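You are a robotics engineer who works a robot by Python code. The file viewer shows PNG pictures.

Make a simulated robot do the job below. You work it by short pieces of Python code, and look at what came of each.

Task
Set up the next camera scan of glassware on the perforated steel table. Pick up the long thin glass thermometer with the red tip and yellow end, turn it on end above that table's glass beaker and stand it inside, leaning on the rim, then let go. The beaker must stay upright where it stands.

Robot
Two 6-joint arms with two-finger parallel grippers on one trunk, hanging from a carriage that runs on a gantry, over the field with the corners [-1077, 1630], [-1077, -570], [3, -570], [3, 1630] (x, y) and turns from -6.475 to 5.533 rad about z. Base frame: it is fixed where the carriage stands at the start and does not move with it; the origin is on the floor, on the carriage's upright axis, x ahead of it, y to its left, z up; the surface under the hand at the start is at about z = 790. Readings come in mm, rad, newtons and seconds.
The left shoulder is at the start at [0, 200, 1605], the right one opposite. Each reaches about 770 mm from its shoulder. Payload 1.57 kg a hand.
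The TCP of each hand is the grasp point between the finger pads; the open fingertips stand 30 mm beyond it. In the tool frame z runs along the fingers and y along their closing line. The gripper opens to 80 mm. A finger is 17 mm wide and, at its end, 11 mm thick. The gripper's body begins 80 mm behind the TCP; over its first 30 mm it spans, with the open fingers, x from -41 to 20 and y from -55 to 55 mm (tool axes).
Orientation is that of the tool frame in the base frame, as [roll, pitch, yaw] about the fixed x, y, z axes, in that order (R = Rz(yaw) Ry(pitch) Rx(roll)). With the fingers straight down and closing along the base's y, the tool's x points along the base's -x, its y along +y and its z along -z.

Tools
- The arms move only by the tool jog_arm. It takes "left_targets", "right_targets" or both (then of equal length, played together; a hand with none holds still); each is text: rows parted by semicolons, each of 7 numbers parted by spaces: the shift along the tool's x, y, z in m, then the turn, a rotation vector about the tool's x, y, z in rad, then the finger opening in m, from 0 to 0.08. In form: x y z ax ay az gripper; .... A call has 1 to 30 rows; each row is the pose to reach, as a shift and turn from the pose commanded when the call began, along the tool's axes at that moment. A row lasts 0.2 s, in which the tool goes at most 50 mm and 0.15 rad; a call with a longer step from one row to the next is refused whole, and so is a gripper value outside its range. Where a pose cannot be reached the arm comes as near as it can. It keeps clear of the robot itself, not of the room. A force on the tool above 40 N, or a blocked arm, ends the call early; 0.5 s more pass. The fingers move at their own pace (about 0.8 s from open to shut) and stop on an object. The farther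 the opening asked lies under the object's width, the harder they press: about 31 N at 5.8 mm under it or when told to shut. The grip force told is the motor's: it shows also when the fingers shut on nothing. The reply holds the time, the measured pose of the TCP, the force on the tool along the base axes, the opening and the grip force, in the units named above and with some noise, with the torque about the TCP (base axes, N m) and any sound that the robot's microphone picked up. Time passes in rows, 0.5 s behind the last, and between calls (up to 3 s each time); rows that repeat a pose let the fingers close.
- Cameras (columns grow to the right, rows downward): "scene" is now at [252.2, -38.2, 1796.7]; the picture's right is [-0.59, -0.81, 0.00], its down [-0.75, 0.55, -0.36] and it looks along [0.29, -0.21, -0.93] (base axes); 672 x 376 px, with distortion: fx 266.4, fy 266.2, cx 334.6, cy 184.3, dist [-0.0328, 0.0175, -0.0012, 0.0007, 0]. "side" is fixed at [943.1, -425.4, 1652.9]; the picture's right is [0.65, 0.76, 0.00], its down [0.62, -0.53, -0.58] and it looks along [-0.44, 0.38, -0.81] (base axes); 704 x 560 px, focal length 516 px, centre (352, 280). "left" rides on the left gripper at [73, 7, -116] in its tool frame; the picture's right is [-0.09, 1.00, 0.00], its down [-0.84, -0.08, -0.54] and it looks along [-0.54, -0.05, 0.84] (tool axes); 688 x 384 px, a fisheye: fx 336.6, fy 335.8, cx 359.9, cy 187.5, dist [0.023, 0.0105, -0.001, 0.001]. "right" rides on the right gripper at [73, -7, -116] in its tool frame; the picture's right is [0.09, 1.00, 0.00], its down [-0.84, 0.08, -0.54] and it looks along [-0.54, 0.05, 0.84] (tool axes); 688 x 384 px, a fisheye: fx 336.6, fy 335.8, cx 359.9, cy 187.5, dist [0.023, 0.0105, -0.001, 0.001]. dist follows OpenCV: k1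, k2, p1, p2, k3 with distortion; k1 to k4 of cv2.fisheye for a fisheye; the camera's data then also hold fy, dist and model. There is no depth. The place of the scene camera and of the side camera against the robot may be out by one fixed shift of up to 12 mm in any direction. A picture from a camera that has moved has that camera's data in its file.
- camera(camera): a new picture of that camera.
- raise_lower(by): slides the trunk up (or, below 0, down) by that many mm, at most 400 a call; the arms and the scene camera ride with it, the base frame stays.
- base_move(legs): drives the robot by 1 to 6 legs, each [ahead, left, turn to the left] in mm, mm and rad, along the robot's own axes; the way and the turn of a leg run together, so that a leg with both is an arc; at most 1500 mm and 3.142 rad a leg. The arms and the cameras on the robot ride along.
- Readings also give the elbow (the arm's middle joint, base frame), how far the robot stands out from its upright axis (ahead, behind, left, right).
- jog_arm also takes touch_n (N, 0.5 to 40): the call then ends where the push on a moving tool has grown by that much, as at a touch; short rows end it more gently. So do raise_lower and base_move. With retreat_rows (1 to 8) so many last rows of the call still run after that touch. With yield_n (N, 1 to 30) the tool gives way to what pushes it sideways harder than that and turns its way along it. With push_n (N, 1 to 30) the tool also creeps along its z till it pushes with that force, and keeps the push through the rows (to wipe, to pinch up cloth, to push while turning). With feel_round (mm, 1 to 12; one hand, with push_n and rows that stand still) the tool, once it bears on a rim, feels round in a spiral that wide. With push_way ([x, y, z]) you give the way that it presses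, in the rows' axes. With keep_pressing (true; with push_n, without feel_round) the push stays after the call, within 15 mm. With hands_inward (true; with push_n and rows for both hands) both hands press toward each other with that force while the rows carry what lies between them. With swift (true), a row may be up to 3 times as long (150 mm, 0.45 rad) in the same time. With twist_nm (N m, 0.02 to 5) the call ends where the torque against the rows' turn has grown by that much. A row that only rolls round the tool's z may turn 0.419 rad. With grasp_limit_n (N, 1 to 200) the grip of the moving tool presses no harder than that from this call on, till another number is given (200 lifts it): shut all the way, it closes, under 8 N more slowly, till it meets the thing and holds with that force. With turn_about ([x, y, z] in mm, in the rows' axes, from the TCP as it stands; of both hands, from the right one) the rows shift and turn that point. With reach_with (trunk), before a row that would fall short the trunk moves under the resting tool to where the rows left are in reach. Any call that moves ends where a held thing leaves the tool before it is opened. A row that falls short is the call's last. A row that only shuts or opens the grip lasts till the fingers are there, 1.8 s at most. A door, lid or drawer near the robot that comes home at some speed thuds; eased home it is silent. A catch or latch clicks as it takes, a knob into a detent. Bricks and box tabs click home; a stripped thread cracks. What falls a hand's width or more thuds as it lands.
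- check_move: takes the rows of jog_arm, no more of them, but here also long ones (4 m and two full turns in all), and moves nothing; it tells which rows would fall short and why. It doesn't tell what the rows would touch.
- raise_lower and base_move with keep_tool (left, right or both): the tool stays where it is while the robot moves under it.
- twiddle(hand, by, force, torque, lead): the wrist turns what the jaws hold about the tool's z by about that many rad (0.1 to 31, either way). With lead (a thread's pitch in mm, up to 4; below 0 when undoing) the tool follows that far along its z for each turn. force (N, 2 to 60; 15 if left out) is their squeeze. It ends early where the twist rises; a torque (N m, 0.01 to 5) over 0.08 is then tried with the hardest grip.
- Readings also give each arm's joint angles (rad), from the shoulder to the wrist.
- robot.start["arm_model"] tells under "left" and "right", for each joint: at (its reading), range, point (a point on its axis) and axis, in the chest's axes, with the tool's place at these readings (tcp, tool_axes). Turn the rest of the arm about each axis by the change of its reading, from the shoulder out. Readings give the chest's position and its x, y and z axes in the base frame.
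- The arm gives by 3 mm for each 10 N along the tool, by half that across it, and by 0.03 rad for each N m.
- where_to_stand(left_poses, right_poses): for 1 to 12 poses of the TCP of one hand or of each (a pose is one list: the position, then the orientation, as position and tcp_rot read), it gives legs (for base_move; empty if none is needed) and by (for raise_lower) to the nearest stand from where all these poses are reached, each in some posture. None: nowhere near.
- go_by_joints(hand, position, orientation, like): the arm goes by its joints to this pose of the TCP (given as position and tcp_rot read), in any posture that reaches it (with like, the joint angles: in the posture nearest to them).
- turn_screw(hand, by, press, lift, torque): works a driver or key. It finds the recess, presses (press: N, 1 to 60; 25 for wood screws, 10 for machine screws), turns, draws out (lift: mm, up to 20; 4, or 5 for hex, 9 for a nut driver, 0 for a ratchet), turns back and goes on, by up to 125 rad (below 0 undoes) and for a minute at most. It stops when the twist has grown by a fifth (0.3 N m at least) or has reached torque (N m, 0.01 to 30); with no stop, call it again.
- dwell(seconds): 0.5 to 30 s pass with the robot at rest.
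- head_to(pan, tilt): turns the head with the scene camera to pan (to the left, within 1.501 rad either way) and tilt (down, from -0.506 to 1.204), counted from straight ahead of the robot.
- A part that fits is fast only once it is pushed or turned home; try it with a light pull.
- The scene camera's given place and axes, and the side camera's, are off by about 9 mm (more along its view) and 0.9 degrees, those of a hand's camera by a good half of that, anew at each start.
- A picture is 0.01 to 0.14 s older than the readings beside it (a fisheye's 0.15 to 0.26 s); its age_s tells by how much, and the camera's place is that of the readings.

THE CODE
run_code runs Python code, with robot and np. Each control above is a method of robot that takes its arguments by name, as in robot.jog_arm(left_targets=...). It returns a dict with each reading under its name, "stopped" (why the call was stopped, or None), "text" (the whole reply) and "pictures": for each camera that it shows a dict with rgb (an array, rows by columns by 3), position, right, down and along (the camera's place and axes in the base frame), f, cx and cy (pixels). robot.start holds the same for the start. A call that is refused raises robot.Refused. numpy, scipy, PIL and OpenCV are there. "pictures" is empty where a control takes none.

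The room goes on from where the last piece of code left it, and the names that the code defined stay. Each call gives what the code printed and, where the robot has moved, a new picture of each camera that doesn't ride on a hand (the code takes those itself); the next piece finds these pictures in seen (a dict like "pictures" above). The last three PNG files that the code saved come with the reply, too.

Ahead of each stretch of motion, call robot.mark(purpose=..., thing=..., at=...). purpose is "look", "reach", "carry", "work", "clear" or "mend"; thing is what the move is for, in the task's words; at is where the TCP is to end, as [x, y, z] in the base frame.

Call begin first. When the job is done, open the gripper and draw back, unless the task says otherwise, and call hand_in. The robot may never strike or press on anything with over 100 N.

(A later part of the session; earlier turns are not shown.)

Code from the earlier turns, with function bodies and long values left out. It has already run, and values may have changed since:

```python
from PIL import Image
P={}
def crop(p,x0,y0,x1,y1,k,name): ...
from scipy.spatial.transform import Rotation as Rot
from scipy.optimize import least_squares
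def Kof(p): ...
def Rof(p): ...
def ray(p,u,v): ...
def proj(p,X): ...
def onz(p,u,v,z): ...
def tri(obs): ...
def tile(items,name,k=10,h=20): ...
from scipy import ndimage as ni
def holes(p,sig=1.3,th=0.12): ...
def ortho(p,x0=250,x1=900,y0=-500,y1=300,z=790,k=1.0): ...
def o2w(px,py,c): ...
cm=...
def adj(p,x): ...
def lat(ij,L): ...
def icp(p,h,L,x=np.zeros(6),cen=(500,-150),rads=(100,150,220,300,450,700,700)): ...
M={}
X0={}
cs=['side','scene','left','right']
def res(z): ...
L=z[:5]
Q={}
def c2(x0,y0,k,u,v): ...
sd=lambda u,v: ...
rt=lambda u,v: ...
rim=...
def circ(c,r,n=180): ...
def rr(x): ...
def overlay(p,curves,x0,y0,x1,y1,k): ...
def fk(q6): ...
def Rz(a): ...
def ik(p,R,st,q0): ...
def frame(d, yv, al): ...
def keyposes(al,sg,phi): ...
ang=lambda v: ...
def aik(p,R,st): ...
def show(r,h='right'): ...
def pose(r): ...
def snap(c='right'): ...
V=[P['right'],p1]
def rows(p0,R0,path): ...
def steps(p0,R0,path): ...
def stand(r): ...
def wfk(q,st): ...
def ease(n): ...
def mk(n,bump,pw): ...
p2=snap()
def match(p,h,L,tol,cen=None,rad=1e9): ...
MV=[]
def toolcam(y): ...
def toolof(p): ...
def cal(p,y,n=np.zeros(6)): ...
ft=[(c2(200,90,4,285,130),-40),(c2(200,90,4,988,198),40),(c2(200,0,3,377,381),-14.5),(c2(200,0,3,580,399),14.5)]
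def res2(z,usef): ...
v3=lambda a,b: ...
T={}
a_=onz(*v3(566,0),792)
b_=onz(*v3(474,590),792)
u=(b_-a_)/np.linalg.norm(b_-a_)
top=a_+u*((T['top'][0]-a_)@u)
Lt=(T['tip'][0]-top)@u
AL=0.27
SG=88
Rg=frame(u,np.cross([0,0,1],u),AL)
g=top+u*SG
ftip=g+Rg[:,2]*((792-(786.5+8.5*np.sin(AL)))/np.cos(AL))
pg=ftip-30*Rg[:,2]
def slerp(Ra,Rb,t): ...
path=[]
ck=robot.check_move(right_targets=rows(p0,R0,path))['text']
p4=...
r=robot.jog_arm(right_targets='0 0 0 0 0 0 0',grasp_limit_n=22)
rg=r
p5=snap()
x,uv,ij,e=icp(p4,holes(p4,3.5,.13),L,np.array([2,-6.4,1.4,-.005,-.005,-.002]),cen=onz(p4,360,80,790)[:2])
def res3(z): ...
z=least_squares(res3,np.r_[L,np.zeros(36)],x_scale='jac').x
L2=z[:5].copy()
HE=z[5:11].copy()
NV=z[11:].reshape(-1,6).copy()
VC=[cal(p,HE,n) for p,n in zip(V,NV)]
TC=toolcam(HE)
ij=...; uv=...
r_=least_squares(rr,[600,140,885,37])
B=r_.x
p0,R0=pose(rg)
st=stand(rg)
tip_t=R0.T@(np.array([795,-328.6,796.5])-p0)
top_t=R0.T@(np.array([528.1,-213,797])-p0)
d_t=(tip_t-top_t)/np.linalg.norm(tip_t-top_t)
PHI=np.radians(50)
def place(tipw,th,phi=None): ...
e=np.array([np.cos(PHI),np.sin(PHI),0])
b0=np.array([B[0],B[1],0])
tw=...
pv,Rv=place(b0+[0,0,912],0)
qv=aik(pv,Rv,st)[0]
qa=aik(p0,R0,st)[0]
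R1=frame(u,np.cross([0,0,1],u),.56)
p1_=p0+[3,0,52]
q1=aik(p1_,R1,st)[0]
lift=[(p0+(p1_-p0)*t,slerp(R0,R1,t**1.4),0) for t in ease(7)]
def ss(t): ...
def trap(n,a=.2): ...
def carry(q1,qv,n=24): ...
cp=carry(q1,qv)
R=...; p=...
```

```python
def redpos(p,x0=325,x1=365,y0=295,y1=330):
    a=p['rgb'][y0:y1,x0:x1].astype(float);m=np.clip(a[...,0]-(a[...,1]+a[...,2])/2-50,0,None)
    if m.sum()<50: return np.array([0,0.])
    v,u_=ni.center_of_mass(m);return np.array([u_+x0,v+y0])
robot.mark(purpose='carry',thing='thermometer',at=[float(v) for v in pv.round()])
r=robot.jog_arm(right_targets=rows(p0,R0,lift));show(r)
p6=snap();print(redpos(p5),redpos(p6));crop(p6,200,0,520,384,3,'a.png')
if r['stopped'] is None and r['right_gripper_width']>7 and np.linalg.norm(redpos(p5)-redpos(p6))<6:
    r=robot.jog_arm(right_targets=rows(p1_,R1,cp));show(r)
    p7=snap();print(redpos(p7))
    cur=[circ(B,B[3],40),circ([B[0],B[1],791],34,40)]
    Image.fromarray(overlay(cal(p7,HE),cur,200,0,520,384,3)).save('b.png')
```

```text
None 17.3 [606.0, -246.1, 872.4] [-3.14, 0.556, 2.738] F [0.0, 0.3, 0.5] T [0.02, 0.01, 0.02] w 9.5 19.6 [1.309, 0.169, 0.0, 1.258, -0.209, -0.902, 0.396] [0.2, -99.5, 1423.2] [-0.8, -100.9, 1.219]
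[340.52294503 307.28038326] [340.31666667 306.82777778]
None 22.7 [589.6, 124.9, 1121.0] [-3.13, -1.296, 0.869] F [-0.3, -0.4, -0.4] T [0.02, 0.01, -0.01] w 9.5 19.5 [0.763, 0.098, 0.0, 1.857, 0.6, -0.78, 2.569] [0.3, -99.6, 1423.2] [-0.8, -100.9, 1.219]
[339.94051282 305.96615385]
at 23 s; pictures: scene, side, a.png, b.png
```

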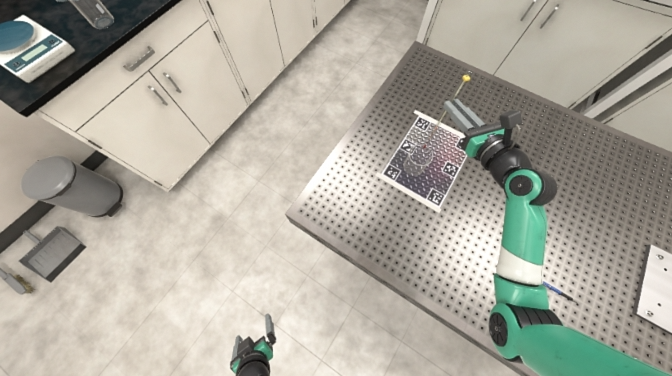

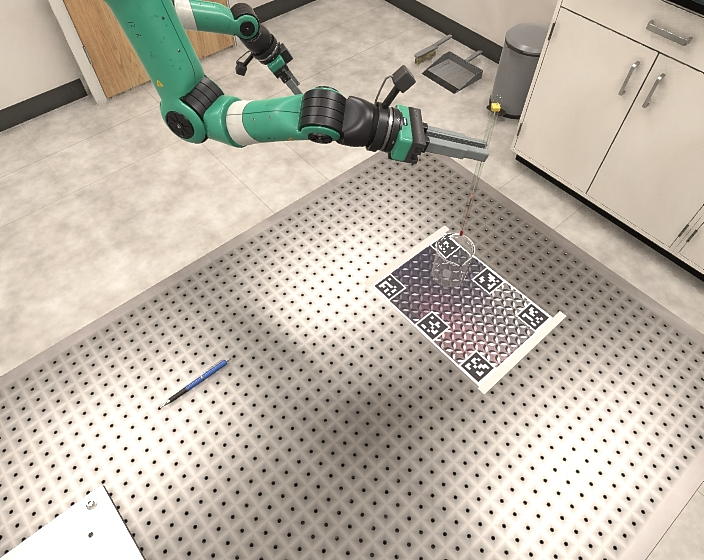

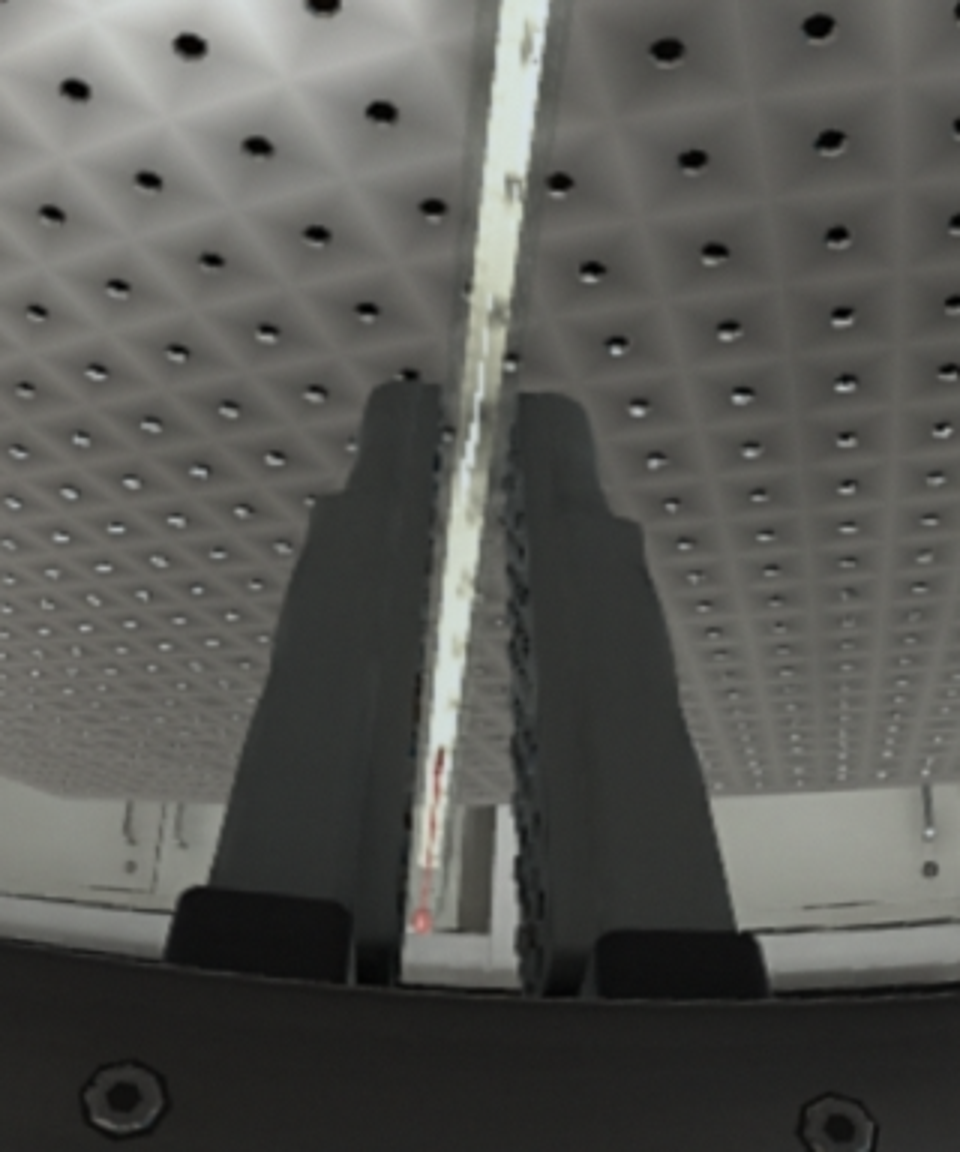

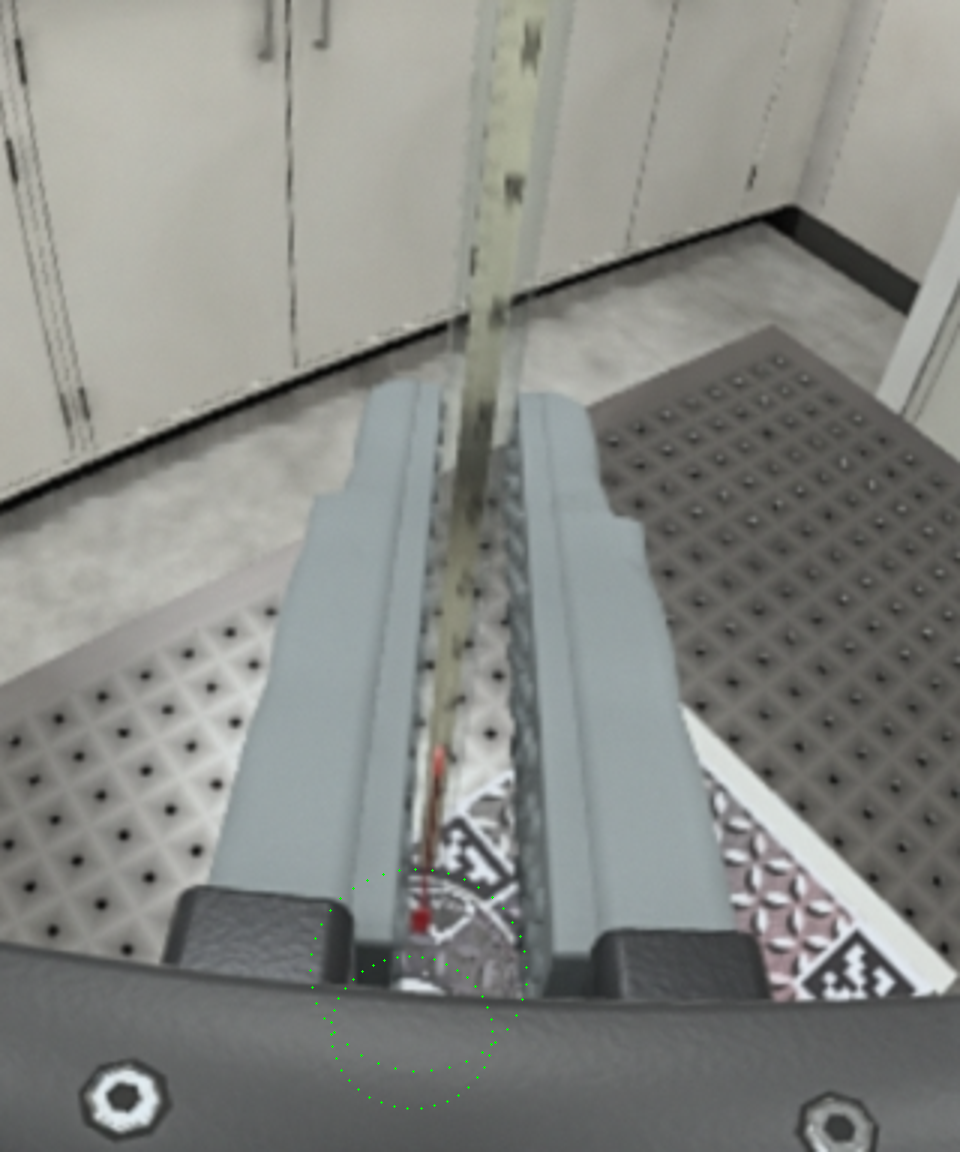

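```python
ps=adj(snap('side'),X0['side']);pc0=snap('scene')
def match(p,h,L,tol,cen=None,rad=1e9):
    W=np.array([onz(p,u_,v,L[2]) for u_,v in h]);c,s_=np.cos(L[3]),np.sin(L[3])
    d=(W[:,:2]-L[:2])@np.array([[c,-s_],[s_,c]])/L[4];ij=np.round(d)
    ok=(np.linalg.norm(d-ij,axis=1)*L[4]<tol)&(W[:,0]>260)&(W[:,0]<1000)&(W[:,1]>-500)&(W[:,1]<380)&~((W[:,0]>490)&(W[:,0]<835)&(W[:,1]>-20)&(W[:,1]<245))
    if cen is not None: ok&=np.linalg.norm(W[:,:2]-cen,axis=1)<rad
    return h[ok],ij[ok]
Rh=Rz(st[0]);xs=np.r_[Rh@X0['scene'][:3],Rh@X0['scene'][3:]]
XS,uv,ij,e_=icp(pc0,holes(pc0,1,.07),L2,xs,cen=(420,150));print(xs,XS,len(uv),e_);pc=adj(pc0,XS)
p,R=pose(r);tw=p+R@tip_t;tp=p+R@top_t;print(tw,tp)
def views(ps,pc,tw,tp,name):
    cur=[circ(B,B[3],24),circ([B[0],B[1],791],34,24),np.array([tw,tp])]
    Image.fromarray(np.hstack([overlay(ps,cur,420,85,560,305,5),overlay(pc,cur,390,65,490,175,10)])).save(name)
views(ps,pc,tw,tp,'a.png')
```

```text
Traceback (most recent call last):
  File "code21", line 10, in <module>
    XS,uv,ij,e_=icp(pc0,holes(pc0,1,.07),L2,xs,cen=(420,150));print(xs,XS,len(uv),e_);pc=adj(pc0,XS)
                ~~~^^^^^^^^^^^^^^^^^^^^^^^^^^^^^^^^^^^^^^^^^^
  File "code4", line 30, in icp
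    r=least_squares(lambda y:np.r_[(proj(adj(p,y),lat(ij,L))-uv).ravel()/0.3,(y-x)[:3]/15,(y-x)[3:]/0.02],x,loss='soft_l1',x_scale=[1,1,1,.002,.002,.002]);x=r.x
  File "code4", line 30, in <lambda>
    r=least_squares(lambda y:np.r_[(proj(adj(p,y),lat(ij,L))-uv).ravel()/0.3,(y-x)[:3]/15,(y-x)[3:]/0.02],x,loss='soft_l1',x_scale=[1,1,1,.002,.002,.002]);x=r.x
                                    ~~~~^^^^^^^^^^^^^^^^^^^^
  File "code2", line 15, in proj
    return cv2.projectPoints(c.reshape(-1,1,3),np.zeros(3),np.zeros(3),K,np.array(p.get('dist',np.zeros(5)),float))[0][:,0]
           ~~~~~~~~~~~~~~~~~~~~~~~~~~~~~~~~~~~~~~~~~~~~~~~~~~~~~~~~~~~~~~~~~~~~~~~~~~~~~~~~~~~~~~~~~~~~~~~~~~~~~~~~~~~^^^^^
TypeError: 'NoneType' object is not subscriptable
at 23 s; pictures: none, as the robot has not moved
```

```python
tags=[tri([(Q[c],*proj(P[c],o2w(*cm[c][i],c))[0]) for c in cs if cm[c][i]])[0] for i in range(4)]
print({k:v for k,v in pc0.items() if k!='rgb'},xs)
print(proj(pc0,tags),proj(adj(pc0,xs),tags))
p,R=pose(r);tw=p+R@tip_t;tp=p+R@top_t;print(tw,tp)
def views(ps,pc,tw,tp,name):
    cur=[circ(B,B[3],24),circ([B[0],B[1],791],34,24),np.array([tw,tp]),np.array(tags)]
    Image.fromarray(np.hstack([overlay(ps,cur,420,85,560,305,5),overlay(pc,cur,380,55,490,212,7).repeat(1,0)[np.r_[0:1099,1098]]])).save(name)
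views(ps,adj(pc0,xs),tw,tp,'a.png')
```

```text
{'position': array([ 123.4,  123.7, 1615.7]), 'right': array([ 0.5521, -0.8338,  0.    ]), 'down': array([-0.7771, -0.5146, -0.3624]), 'along': array([ 0.3021,  0.2   , -0.932 ]), 'f': 266.4, 'cx': 334.6, 'cy': 184.3, 'fy': 266.2, 'dist': array([-0.0328,  0.0175, -0.0012,  0.0007,  0.    ]), 'model': 'radial', 'age_s': 0.03} [-4.05819054 17.71953285 -6.47511753  0.00920713 -0.00792971 -0.00618047]
[[385.68824741 164.74398704]
 [428.45231017 189.73138069]
 [416.68765107 117.25297604]
 [457.62299639 138.56393701]] [[391.23426715 168.35744911]
 [434.8411489  193.2893278 ]
 [421.5572873  120.33826174]
 [463.17892337 141.45595707]]
[604.19563654 143.59552454 911.59454652] [ 605.28287096  143.47490312 1202.45036012]
at 23 s; pictures: a.png
```

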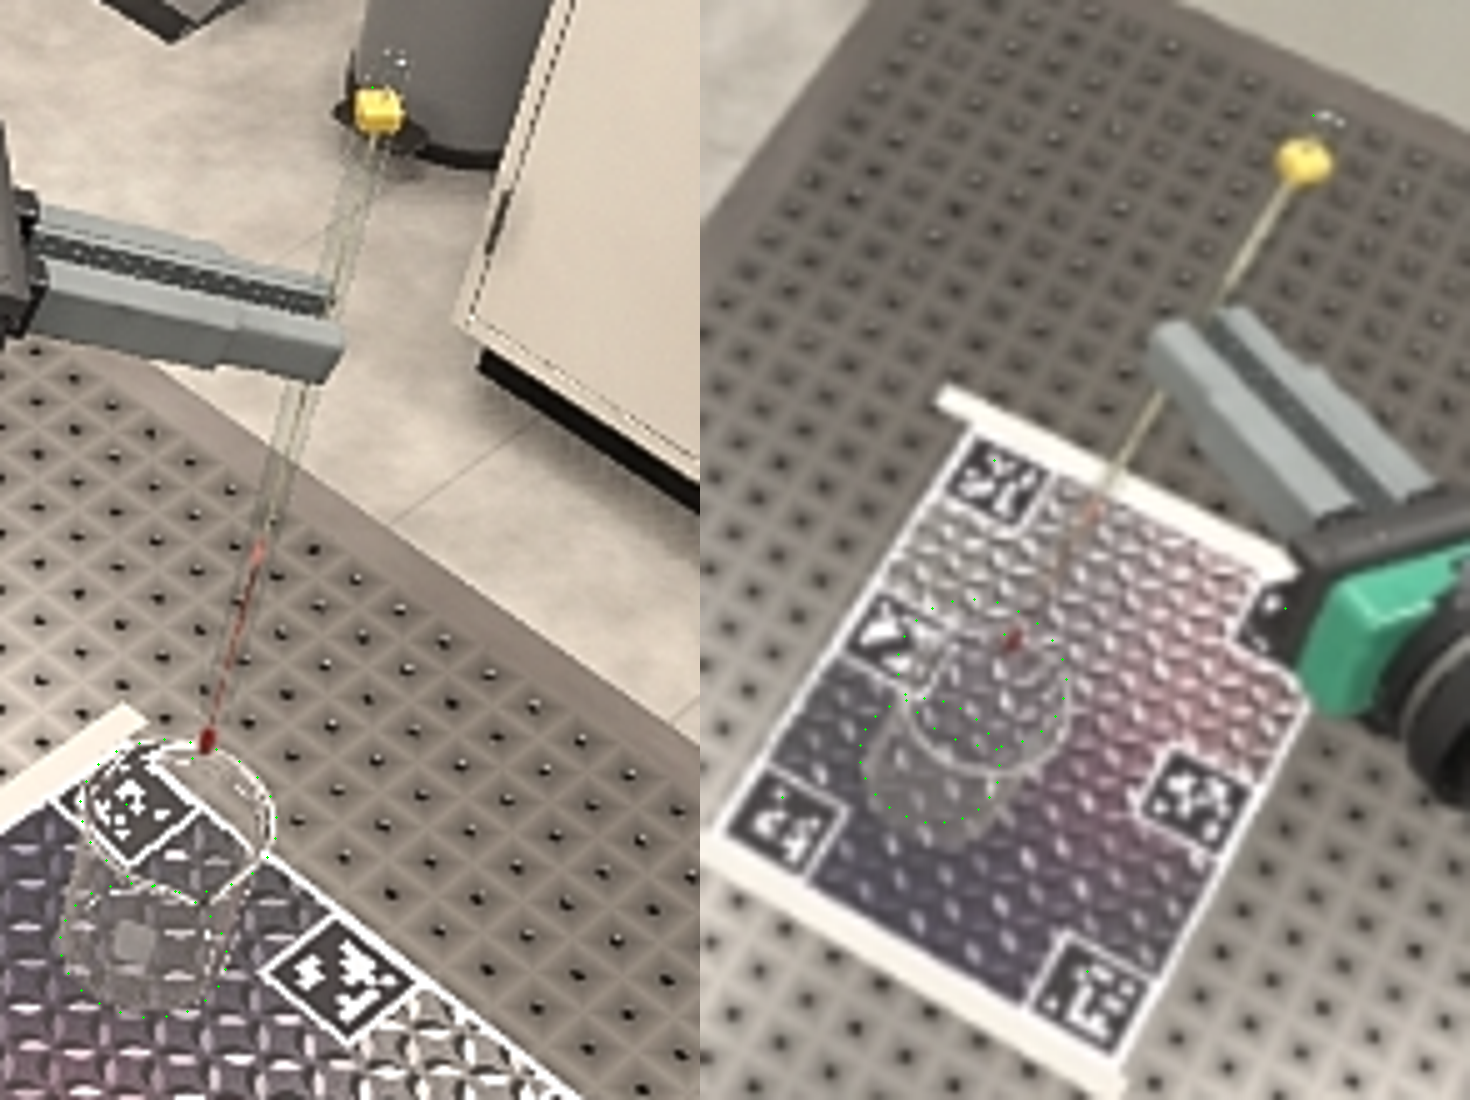

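```python
sc=lambda a,b:c2(380,55,7,a-700,b); s5=lambda a,b:c2(420,85,5,a,b)
uv=np.array([sc(770,820),sc(1090,1000),sc(998,480)])
x=least_squares(lambda y:np.r_[(proj(adj(pc0,y),tags[:3])-uv).ravel(),(y-xs)[:3]/10,(y-xs)[3:]/.003],xs,x_scale='jac').x
XS,uv,ij,e_=icp(pc0,holes(pc0,1,.07),L2,x,cen=(450,50),rads=(200,300,450,700,700));print(x,XS,len(uv),e_);pc=adj(pc0,XS)
for n,a,b in [('red',(207,741),(1014,639)),('tip',(204,754),(1007,651)),('yel',(379,110),(1304,161)),('ring',(397,52),(1331,114))]:
    print(n,tri([(ps,*s5(*a)),(pc,*sc(*b))]))
print(tri([(ps,*s5(207,741)),(cal(p7,HE),*redpos(p7))]))
Q['sc2']=pc;rim['sc2']=[sc(*a) for a in [(903,705),(925,748),(965,771),(1010,773),(1050,750),(1069,705),(1060,665),(975,617),(935,633)]]
r_=least_squares(rr,B);print(r_.x,r_.fun.round(1))
views(ps,pc,tw,tp,'a.png')
tile([(ps,461,233),(p7,340,305),(P['side'],328,505),(p6,340,305),(pc,424,146),(p2,359,116)],'b.png',k=14,h=15)
```

```text
[ 7.62858569 22.31829932 -7.5935729   0.00956205 -0.00859692 -0.0056544 ] [ 4.5703666  25.06929687 -9.03442061  0.00878096 -0.01162761 -0.00658405] 608 0.10493503510347364
red (array([607.28372557, 145.68725981, 922.55653595]), [array([0.1, 0. ]), array([0. , 0.1])])
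tip (array([606.69590691, 146.03605261, 914.09367411]), [array([-0.2,  0.1]), array([-0. , -0.1])])
yel (array([ 607.13740488,  146.3696984 , 1194.25304607]), [array([-0.4,  0.3]), array([-0.1, -0.3])])
ring (array([ 606.99439245,  147.08847328, 1212.31054791]), [array([-0.8,  0.5]), array([-0.1, -0.6])])
(array([605.57293191, 146.66492007, 919.73003842]), [array([-0.5,  0.2]), array([-0.1, -1.1])])
[604.56551723 143.72701555 878.60522668  37.56956291] [-1.2 -0.6 -0.2 -0.8 -0.6 -0.6 -1.4 -2.2 -1.6 -0.5 -0.3  0.7  1.6  1.   1.2  0.1  0.2 -0.   1.5  2.7  0.3 -1.4 -0.2  0.   0.2 -0.1 -0.6 -0.2 -1.4
 -0.5 -0.5 -0.4 -0.6  1.4  1.5  0.8 -0.7 -0.3  1.5  2.9 -0.5]
at 23 s; pictures: a.png, b.png
```

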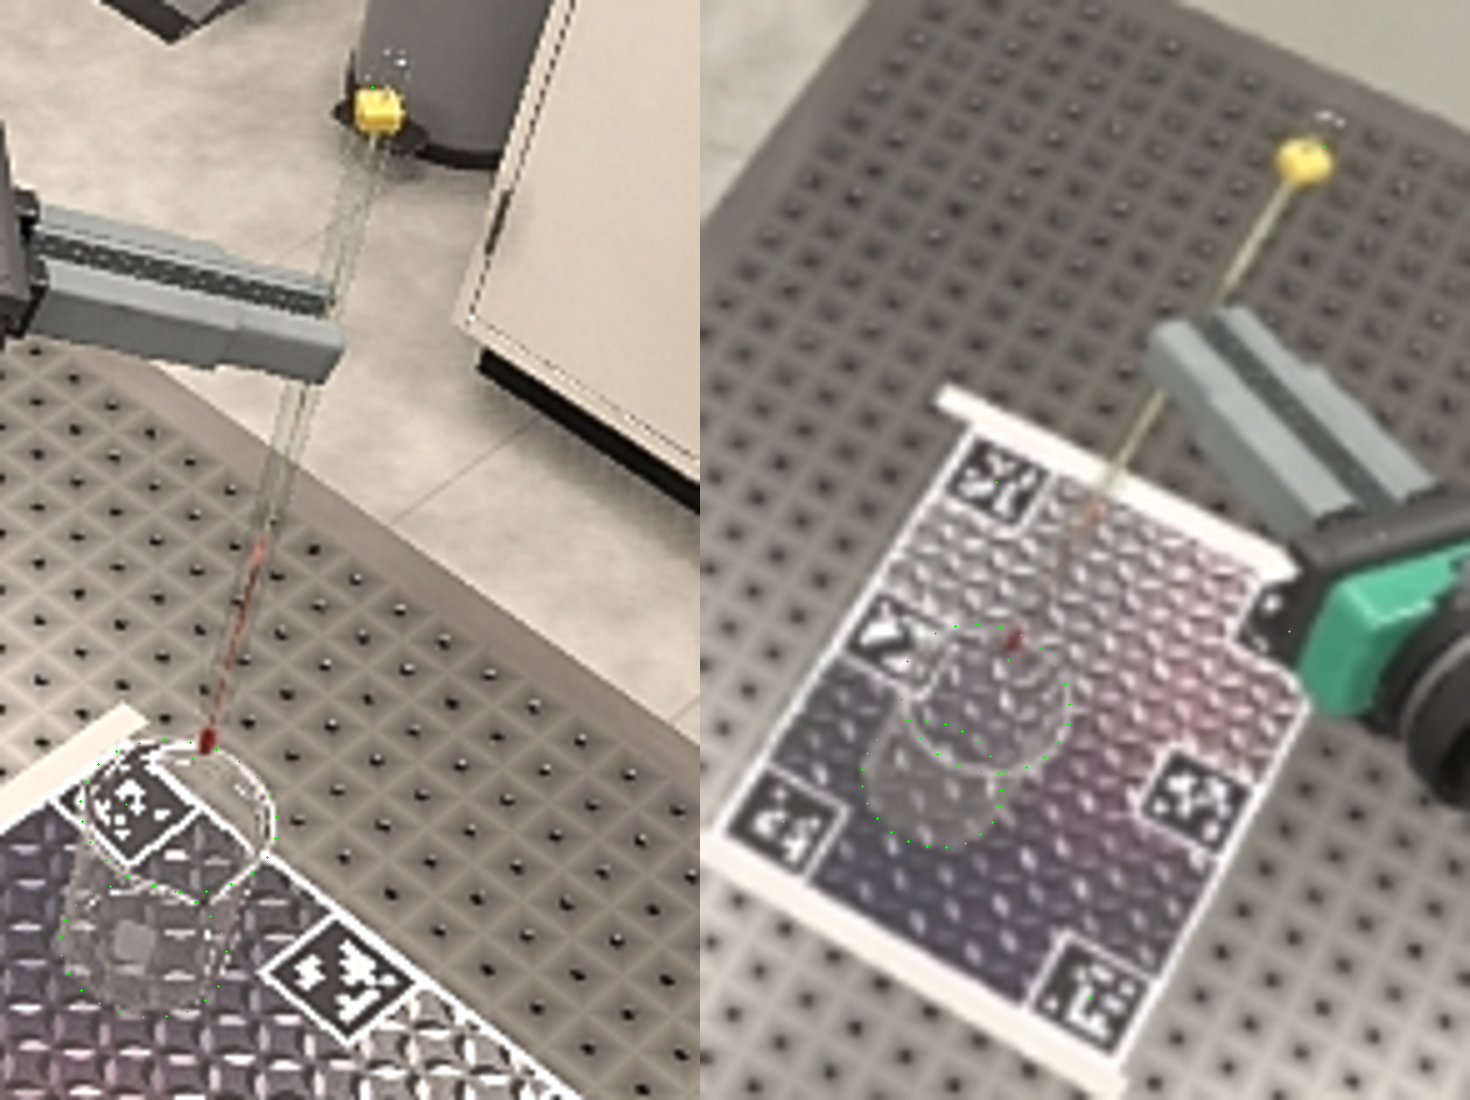

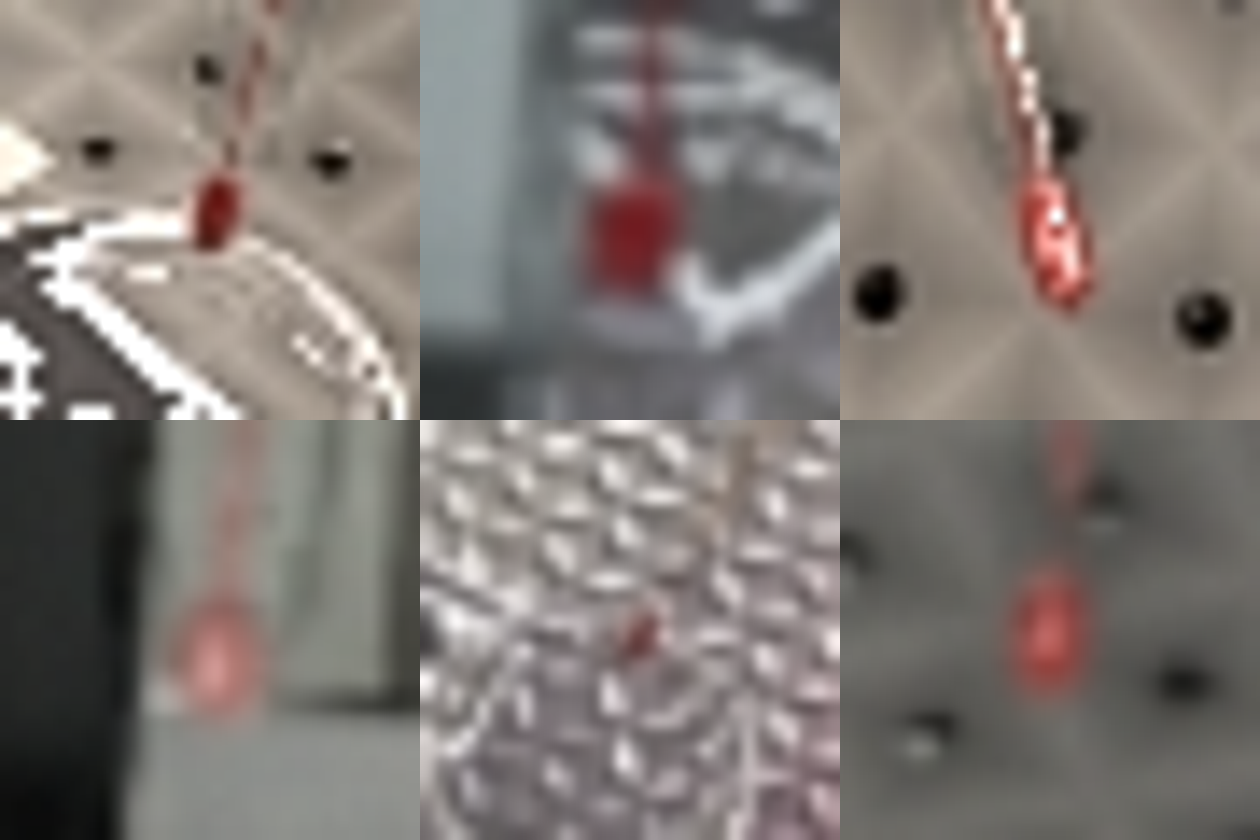

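```python
B=r_.x;dl=np.array([2.2,2.6,1.0]);b0=np.array([B[0],B[1],0])-dl
t0_=pv+Rv@tip_t;TH1=np.radians(28);t1_=b0-23*e+[0,0,803]
path=[]
for t in trap(17,.25):
    k=ss((t-.28)/.72)*.5+.5*np.clip((t-.28)/.72,0,1)**1.4
    tw_=t0_+(t1_-t0_)*np.array([k,k,1-(1-t)**1.35]);p,R=place(tw_,TH1*k);path.append((p,R,0))
    rr0=(tw_-b0)@e;print(p.round(),round(rr0,1),round(tw_[2],1),round(np.degrees(TH1*k),1),round((32-rr0)*np.cos(TH1*k)-(879-tw_[2])*np.sin(TH1*k)-5,1),aik(p,R,st)[0].round(2))
print(steps(pv,Rv,path));ck=robot.check_move(right_targets=rows(pv,Rv,path))['text'];print(ck)
def views(tw,tp,name):
    global ps,pc
    ps=adj(snap('side'),X0['side']);pc=adj(snap('scene'),XS)
    cur=[circ(B,B[3],24),circ([B[0],B[1],791],34,24),np.array([tw,tp])]
    Image.fromarray(np.hstack([overlay(ps,cur,420,180,580,306,5),overlay(pc,cur,380,85,470,190,6)])).save(name)
if ck.startswith('every'):
    robot.mark(purpose='carry',thing='thermometer',at=[float(v) for v in path[-1][0].round()])
    r=robot.jog_arm(right_targets=rows(pv,Rv,path));show(r);pcmd,Rcmd=path[-1][:2]
    p,R=pose(r);tw=p+R@tip_t+dl;tp=p+R@top_t+dl;print(tw,tp);views(tw,tp,'a.png')
    p8=snap();print(redpos(p8));Image.fromarray(overlay(cal(p8,HE),cur,280,220,420,360,7)).save('b.png')
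```

```text
[ 589.  125. 1120.] 3.3 910.6 0.0 23.7 [ 0.76  0.09  1.86  0.6  -0.77  2.57]
[ 589.  125. 1116.] 3.3 906.6 0.0 23.7 [ 0.76  0.09  1.84  0.61 -0.76  2.56]
[ 589.  125. 1109.] 3.3 899.9 0.0 23.7 [ 0.76  0.08  1.82  0.62 -0.73  2.53]
[ 589.  125. 1100.] 3.3 890.7 0.0 23.7 [ 0.76  0.08  1.79  0.65 -0.7   2.5 ]
[ 589.  125. 1089.] 3.3 879.9 0.0 23.7 [ 0.76  0.07  1.75  0.68 -0.67  2.45]
[ 589.  126. 1079.] 3.1 869.4 0.2 23.9 [ 0.76  0.07  1.71  0.71 -0.64  2.41]
[ 592.  129. 1069.] 1.7 859.4 1.7 24.7 [ 0.75  0.09  1.67  0.69 -0.64  2.43]
[ 596.  134. 1060.] -0.7 849.8 4.2 25.5 [ 0.74  0.12  1.63  0.63 -0.66  2.47]
[ 602.  141. 1051.] -3.8 840.7 7.5 25.5 [ 0.72  0.16  1.59  0.56 -0.69  2.54]
[ 609.  149. 1042.] -7.2 832.1 11.2 24.4 [ 0.7   0.22  1.53  0.49 -0.74  2.6 ]
[ 615.  157. 1032.] -10.9 824.1 15.1 22.1 [ 0.68  0.28  1.46  0.42 -0.78  2.65]
[ 622.  165. 1023.] -14.6 816.8 19.0 18.8 [ 0.67  0.34  1.38  0.37 -0.81  2.69]
[ 628.  172. 1013.] -18.0 810.3 22.6 14.7 [ 0.65  0.4   1.29  0.33 -0.84  2.72]
[ 633.  177. 1005.] -20.5 805.8 25.3 11.2 [ 0.64  0.45  1.21  0.3  -0.85  2.74]
[ 635.  180. 1001.] -22.0 803.3 26.9 8.9 [ 0.64  0.48  1.15  0.29 -0.85  2.75]
[637. 182. 999.] -22.8 802.2 27.7 7.7 [ 0.63  0.5   1.12  0.28 -0.85  2.75]
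[637. 182. 998.] -23.0 802.0 28.0 7.4 [ 0.63  0.51  1.11  0.28 -0.85  2.75]
(np.float64(14.378211786134546), 0.0683485138353462)
every row is in reach
None 26.8 [636.5, 183.0, 998.5] [-3.135, -0.81, 0.87] F [0.2, 0.6, 0.3] T [0.03, -0.01, -0.01] w 9.5 18.8 [0.637, 0.513, 0.0, 1.105, 0.29, -0.853, 2.742] [0.2, -99.6, 1423.2] [-0.8, -100.9, 1.219]
[588.74173634 127.19744236 803.26923702] [ 677.08649192  231.11371757 1060.16398751]
[339.8373494  306.21385542]
at 27 s; pictures: scene, side, a.png, b.png
```

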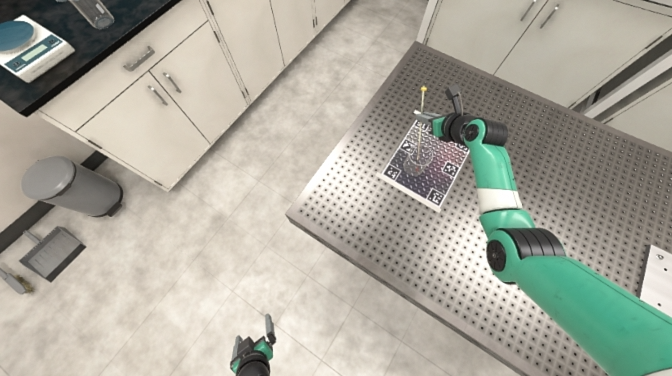

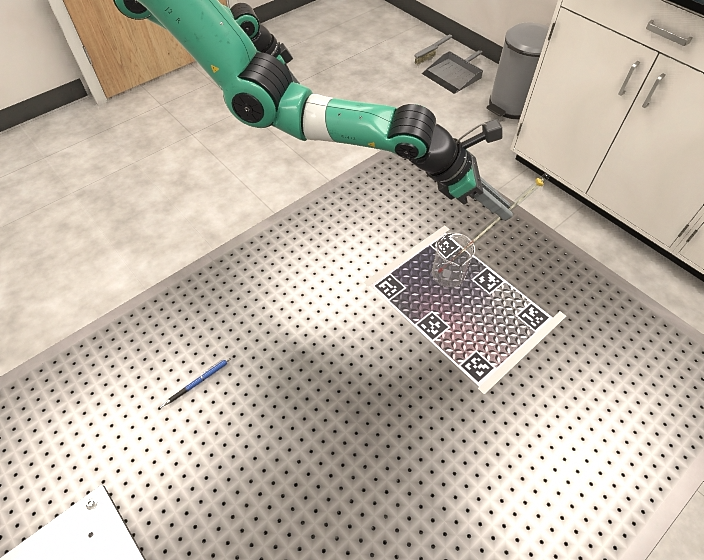

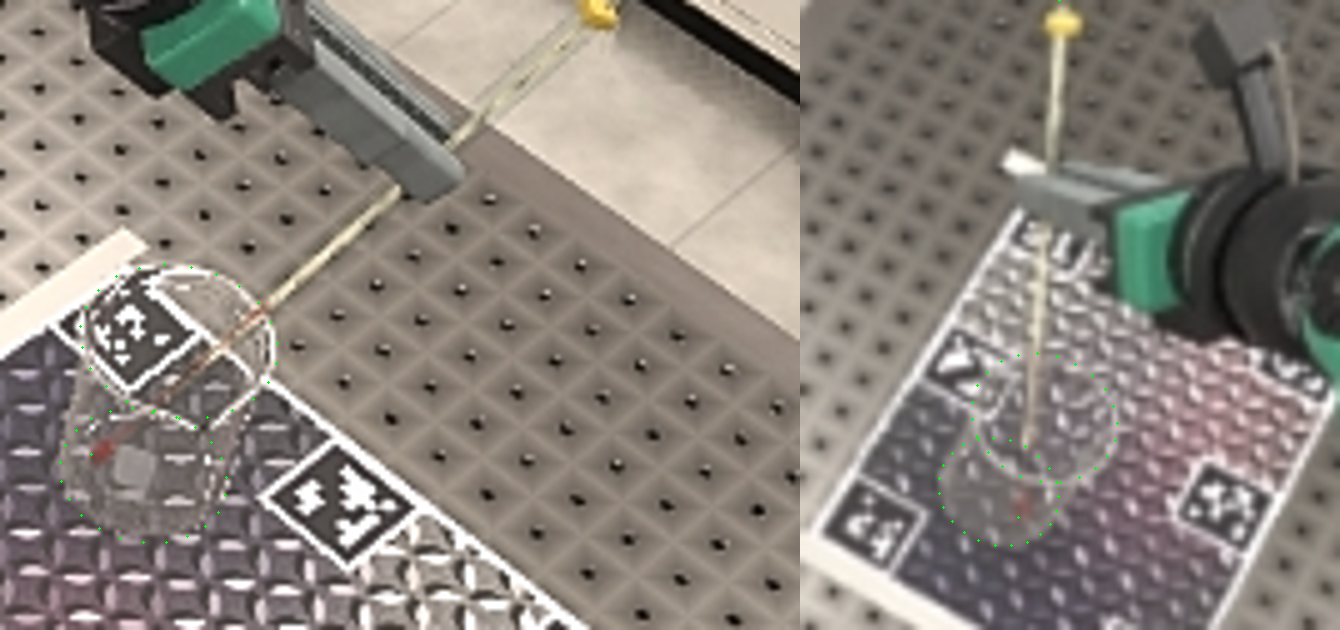

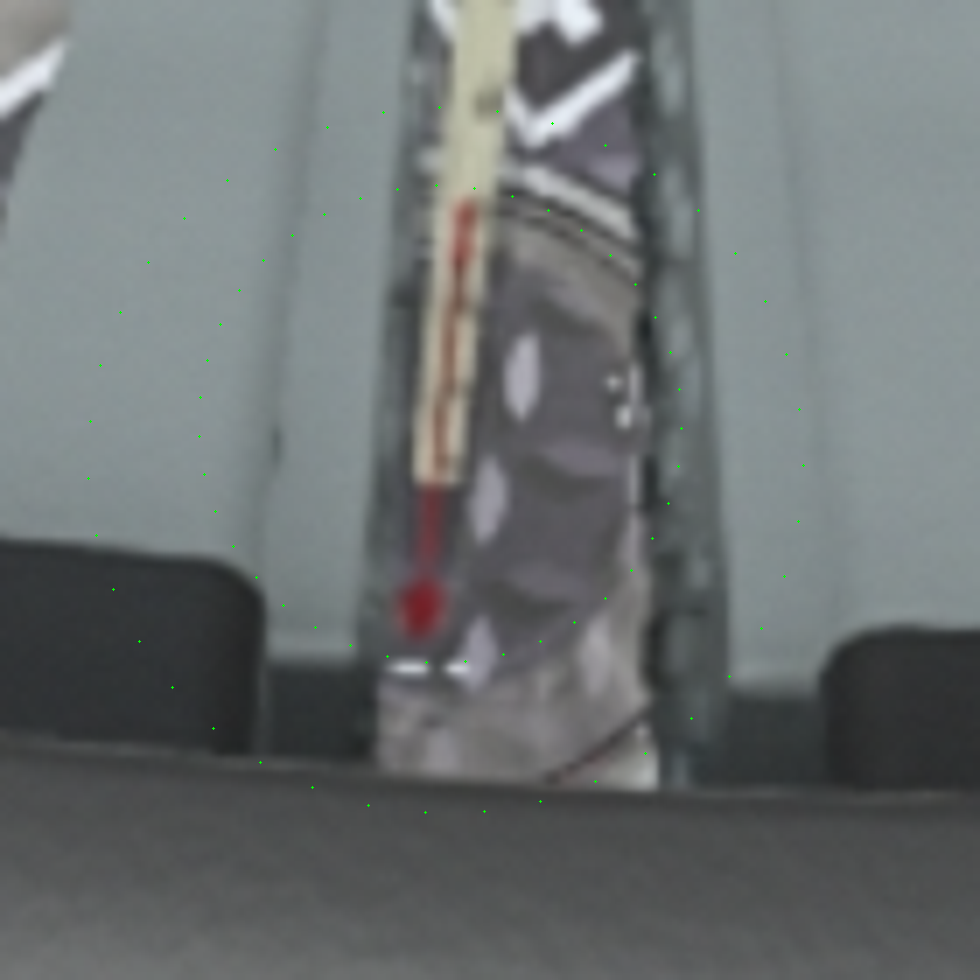

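```python
print(tri([(ps,*c2(420,180,5,103,451)),(pc,*c2(380,85,6,223,505))]),tw-7*(Rcmd@d_t))
TH2=np.radians(32.3);t2_=b0-28*e+[0,0,794.3]
path=[(*place(t1_+(t2_-t1_)*t,TH1+(TH2-TH1)*t),0) for t in [.15,.35,.55,.7,.82,.9,.96,1]]
print(aik(*path[-1][:2],st));ck=robot.check_move(right_targets=rows(pcmd,Rcmd,path))['text'];print(ck)
if ck.startswith('every'):
    robot.mark(purpose='carry',thing='thermometer',at=[float(v) for v in path[-1][0].round()])
    r=robot.jog_arm(right_targets=rows(pcmd,Rcmd,path),touch_n=1.5);show(r);pcmd,Rcmd=path[-1][:2]
    p,R=pose(r);tw=p+R@tip_t+dl;tp=p+R@top_t+dl;print(tw,tp);views(tw,tp,'a.png')
    p9=snap();print(redpos(p9));Image.fromarray(overlay(cal(p9,HE),cur,280,220,420,360,7)).save('b.png')
```

```text
(array([593.50469714, 128.1793138 , 809.30466961]), [array([0.1, 0. ]), array([0., 0.])]) [590.85412986 129.71489493 809.44987017]
(array([ 0.6183313 ,  0.60690855,  0.9217786 ,  0.25082617, -0.82945124,  2.76250505]), np.float64(29.729536050311708))
every row is in reach
stopped in row 8 (right hand): the force on the tool changed by as much as was asked; the commanded pose now lies on the row's line, as far along as the tool got 29.1 [643.0, 190.1, 982.7] [3.137, -0.732, 0.878] F [0.6, -0.3, 0.1] T [-0.01, 0.01, 0.02] w 9.5 19.3 [0.618, 0.611, 0.0, 0.92, 0.248, -0.833, 2.761] [0.3, -99.5, 1423.2] [-0.8, -100.9, 1.219]
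[586.77969468 121.74551205 794.05367719] [ 686.13579043  242.00804802 1039.54011186]
[339.67967146 306.08213552]
at 29 s; pictures: scene, side, a.png, b.png
```

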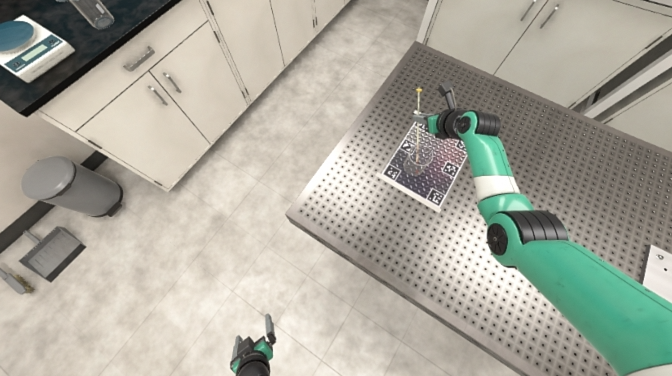

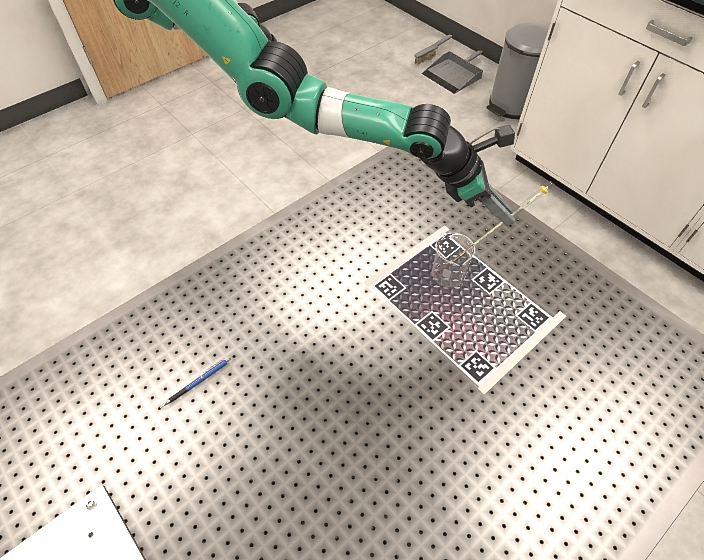

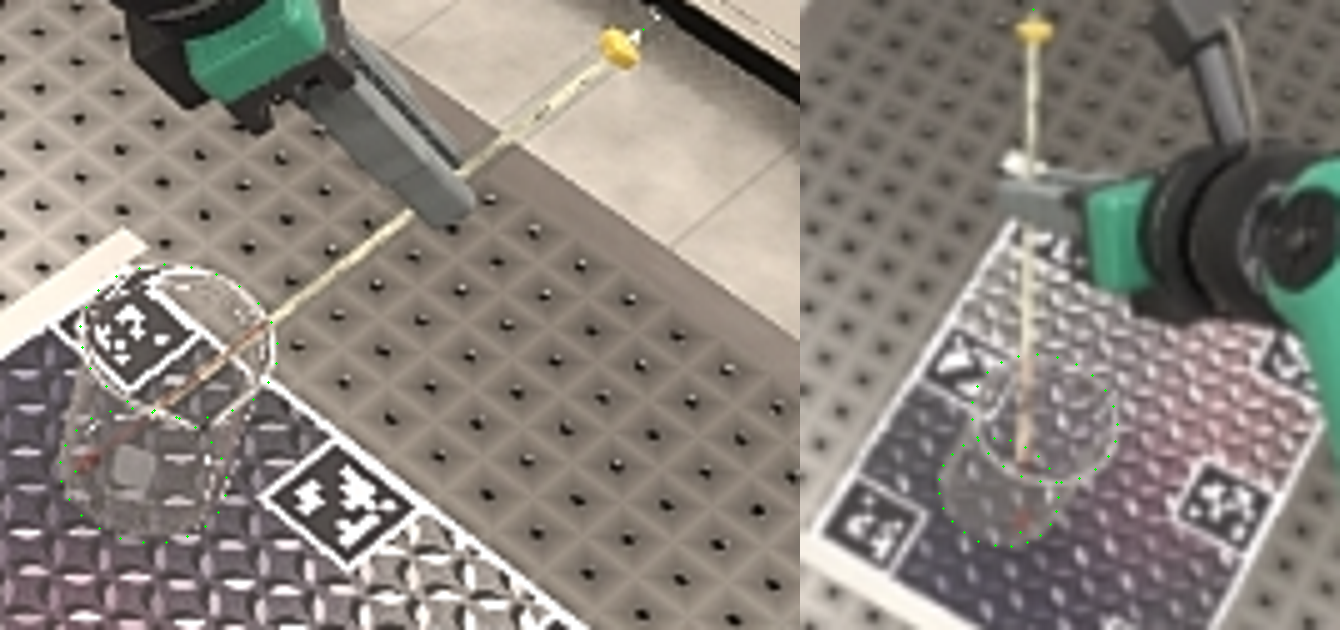

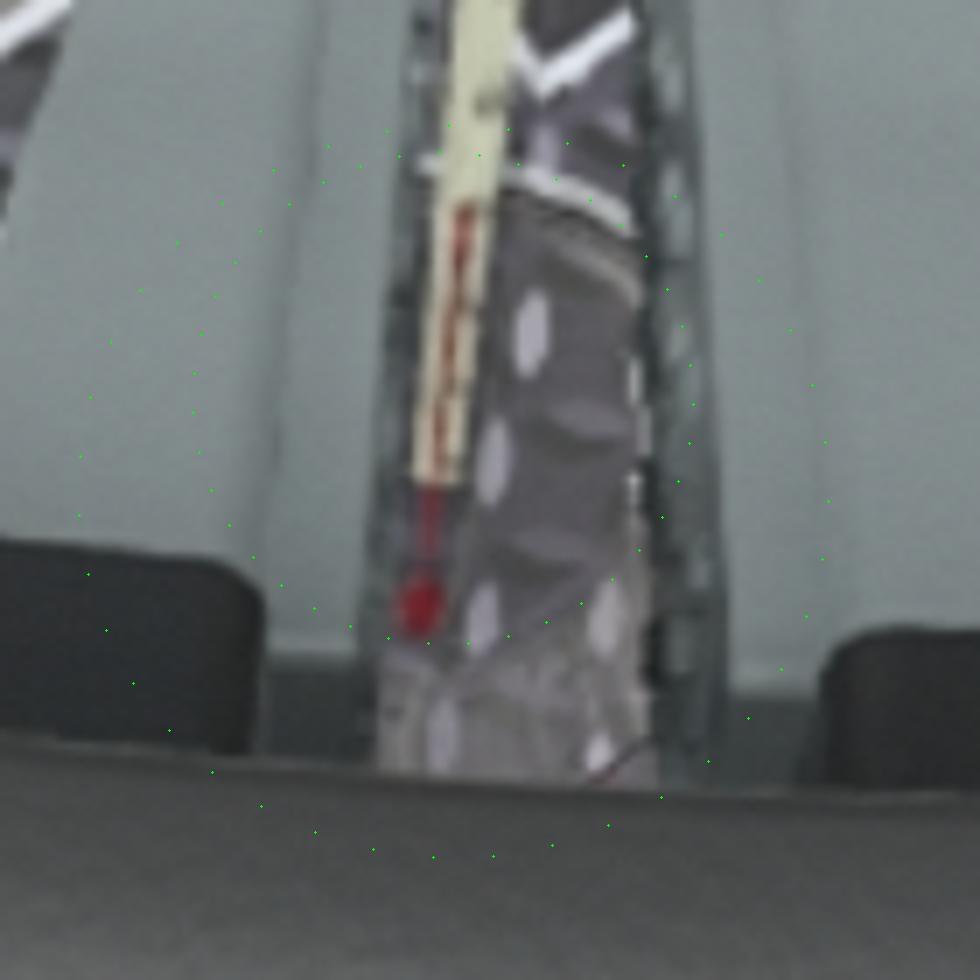

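```python
robot.mark(purpose='clear',thing='thermometer',at=[643,190,983])
r=robot.jog_arm(right_targets='; '.join('0 0 0 0 0 0 %.3f'%w for w in [.013,.018,.028,.04]));show(r);print([l for l in r['text'].split('\n') if 'sound' in l or 'mean' in l])
views(tw,tp,'a.png');p10=snap();print(redpos(p10));crop(p10,200,0,520,384,3,'b.png')
p0,R0=pose(r);st=stand(r)
Rb=Rot.from_rotvec(np.cross(e,[0,0,1])*.45).as_matrix()@R0;pb=p0-115*e+[0,0,65]
back=[(p0+(pb-p0)*t,slerp(R0,Rb,1-(1-t)**1.6),40+40*t) for t in ease(8)]
for p,R,_ in back: print(p.round(),R[:,2].round(2),aik(p,R,st)[0].round(2))
print(steps(p0,R0,back),robot.check_move(right_targets=rows(p0,R0,back))['text'])
```

```text
None 30.7 [643.0, 190.0, 983.2] [3.14, -0.736, 0.876] F [-0.5, 0.4, 0.3] T [0.02, 0.0, 0.0] w 39.6 0.1 [0.62, 0.607, 0.0, 0.925, 0.255, -0.831, 2.758] [0.3, -99.5, 1423.2] [-0.8, -100.9, 1.219]
['left_mean force: [-0.06, 0.0, -0.07]', 'right_mean force: [-0.12, -0.04, 0.08]']
[339.3        308.30144928]
[640. 186. 986.] [ 0.45  0.53 -0.72] [ 0.62  0.56  1.    0.27 -0.83  2.75]
[631. 176. 993.] [ 0.48  0.57 -0.67] [ 0.64  0.46  1.16  0.31 -0.82  2.72]
[ 620.  162. 1004.] [ 0.52  0.62 -0.59] [ 0.67  0.34  1.32  0.38 -0.78  2.67]
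[ 606.  146. 1016.] [ 0.55  0.66 -0.51] [ 0.7   0.23  1.46  0.47 -0.74  2.59]
[ 592.  130. 1028.] [ 0.58  0.69 -0.44] [ 0.73  0.13  1.58  0.56 -0.71  2.52]
[ 581.  116. 1038.] [ 0.59  0.7  -0.4 ] [ 0.76  0.06  1.67  0.62 -0.7   2.46]
[ 572.  106. 1045.] [ 0.59  0.71 -0.38] [ 0.78  0.02  1.73  0.65 -0.72  2.44]
[ 569.  102. 1048.] [ 0.6   0.71 -0.38] [ 0.79  0.    1.76  0.65 -0.73  2.44]
(np.float64(24.25244946251083), 0.0980458143932178) every row is in reach
at 31 s; pictures: scene, side, a.png, b.png
```

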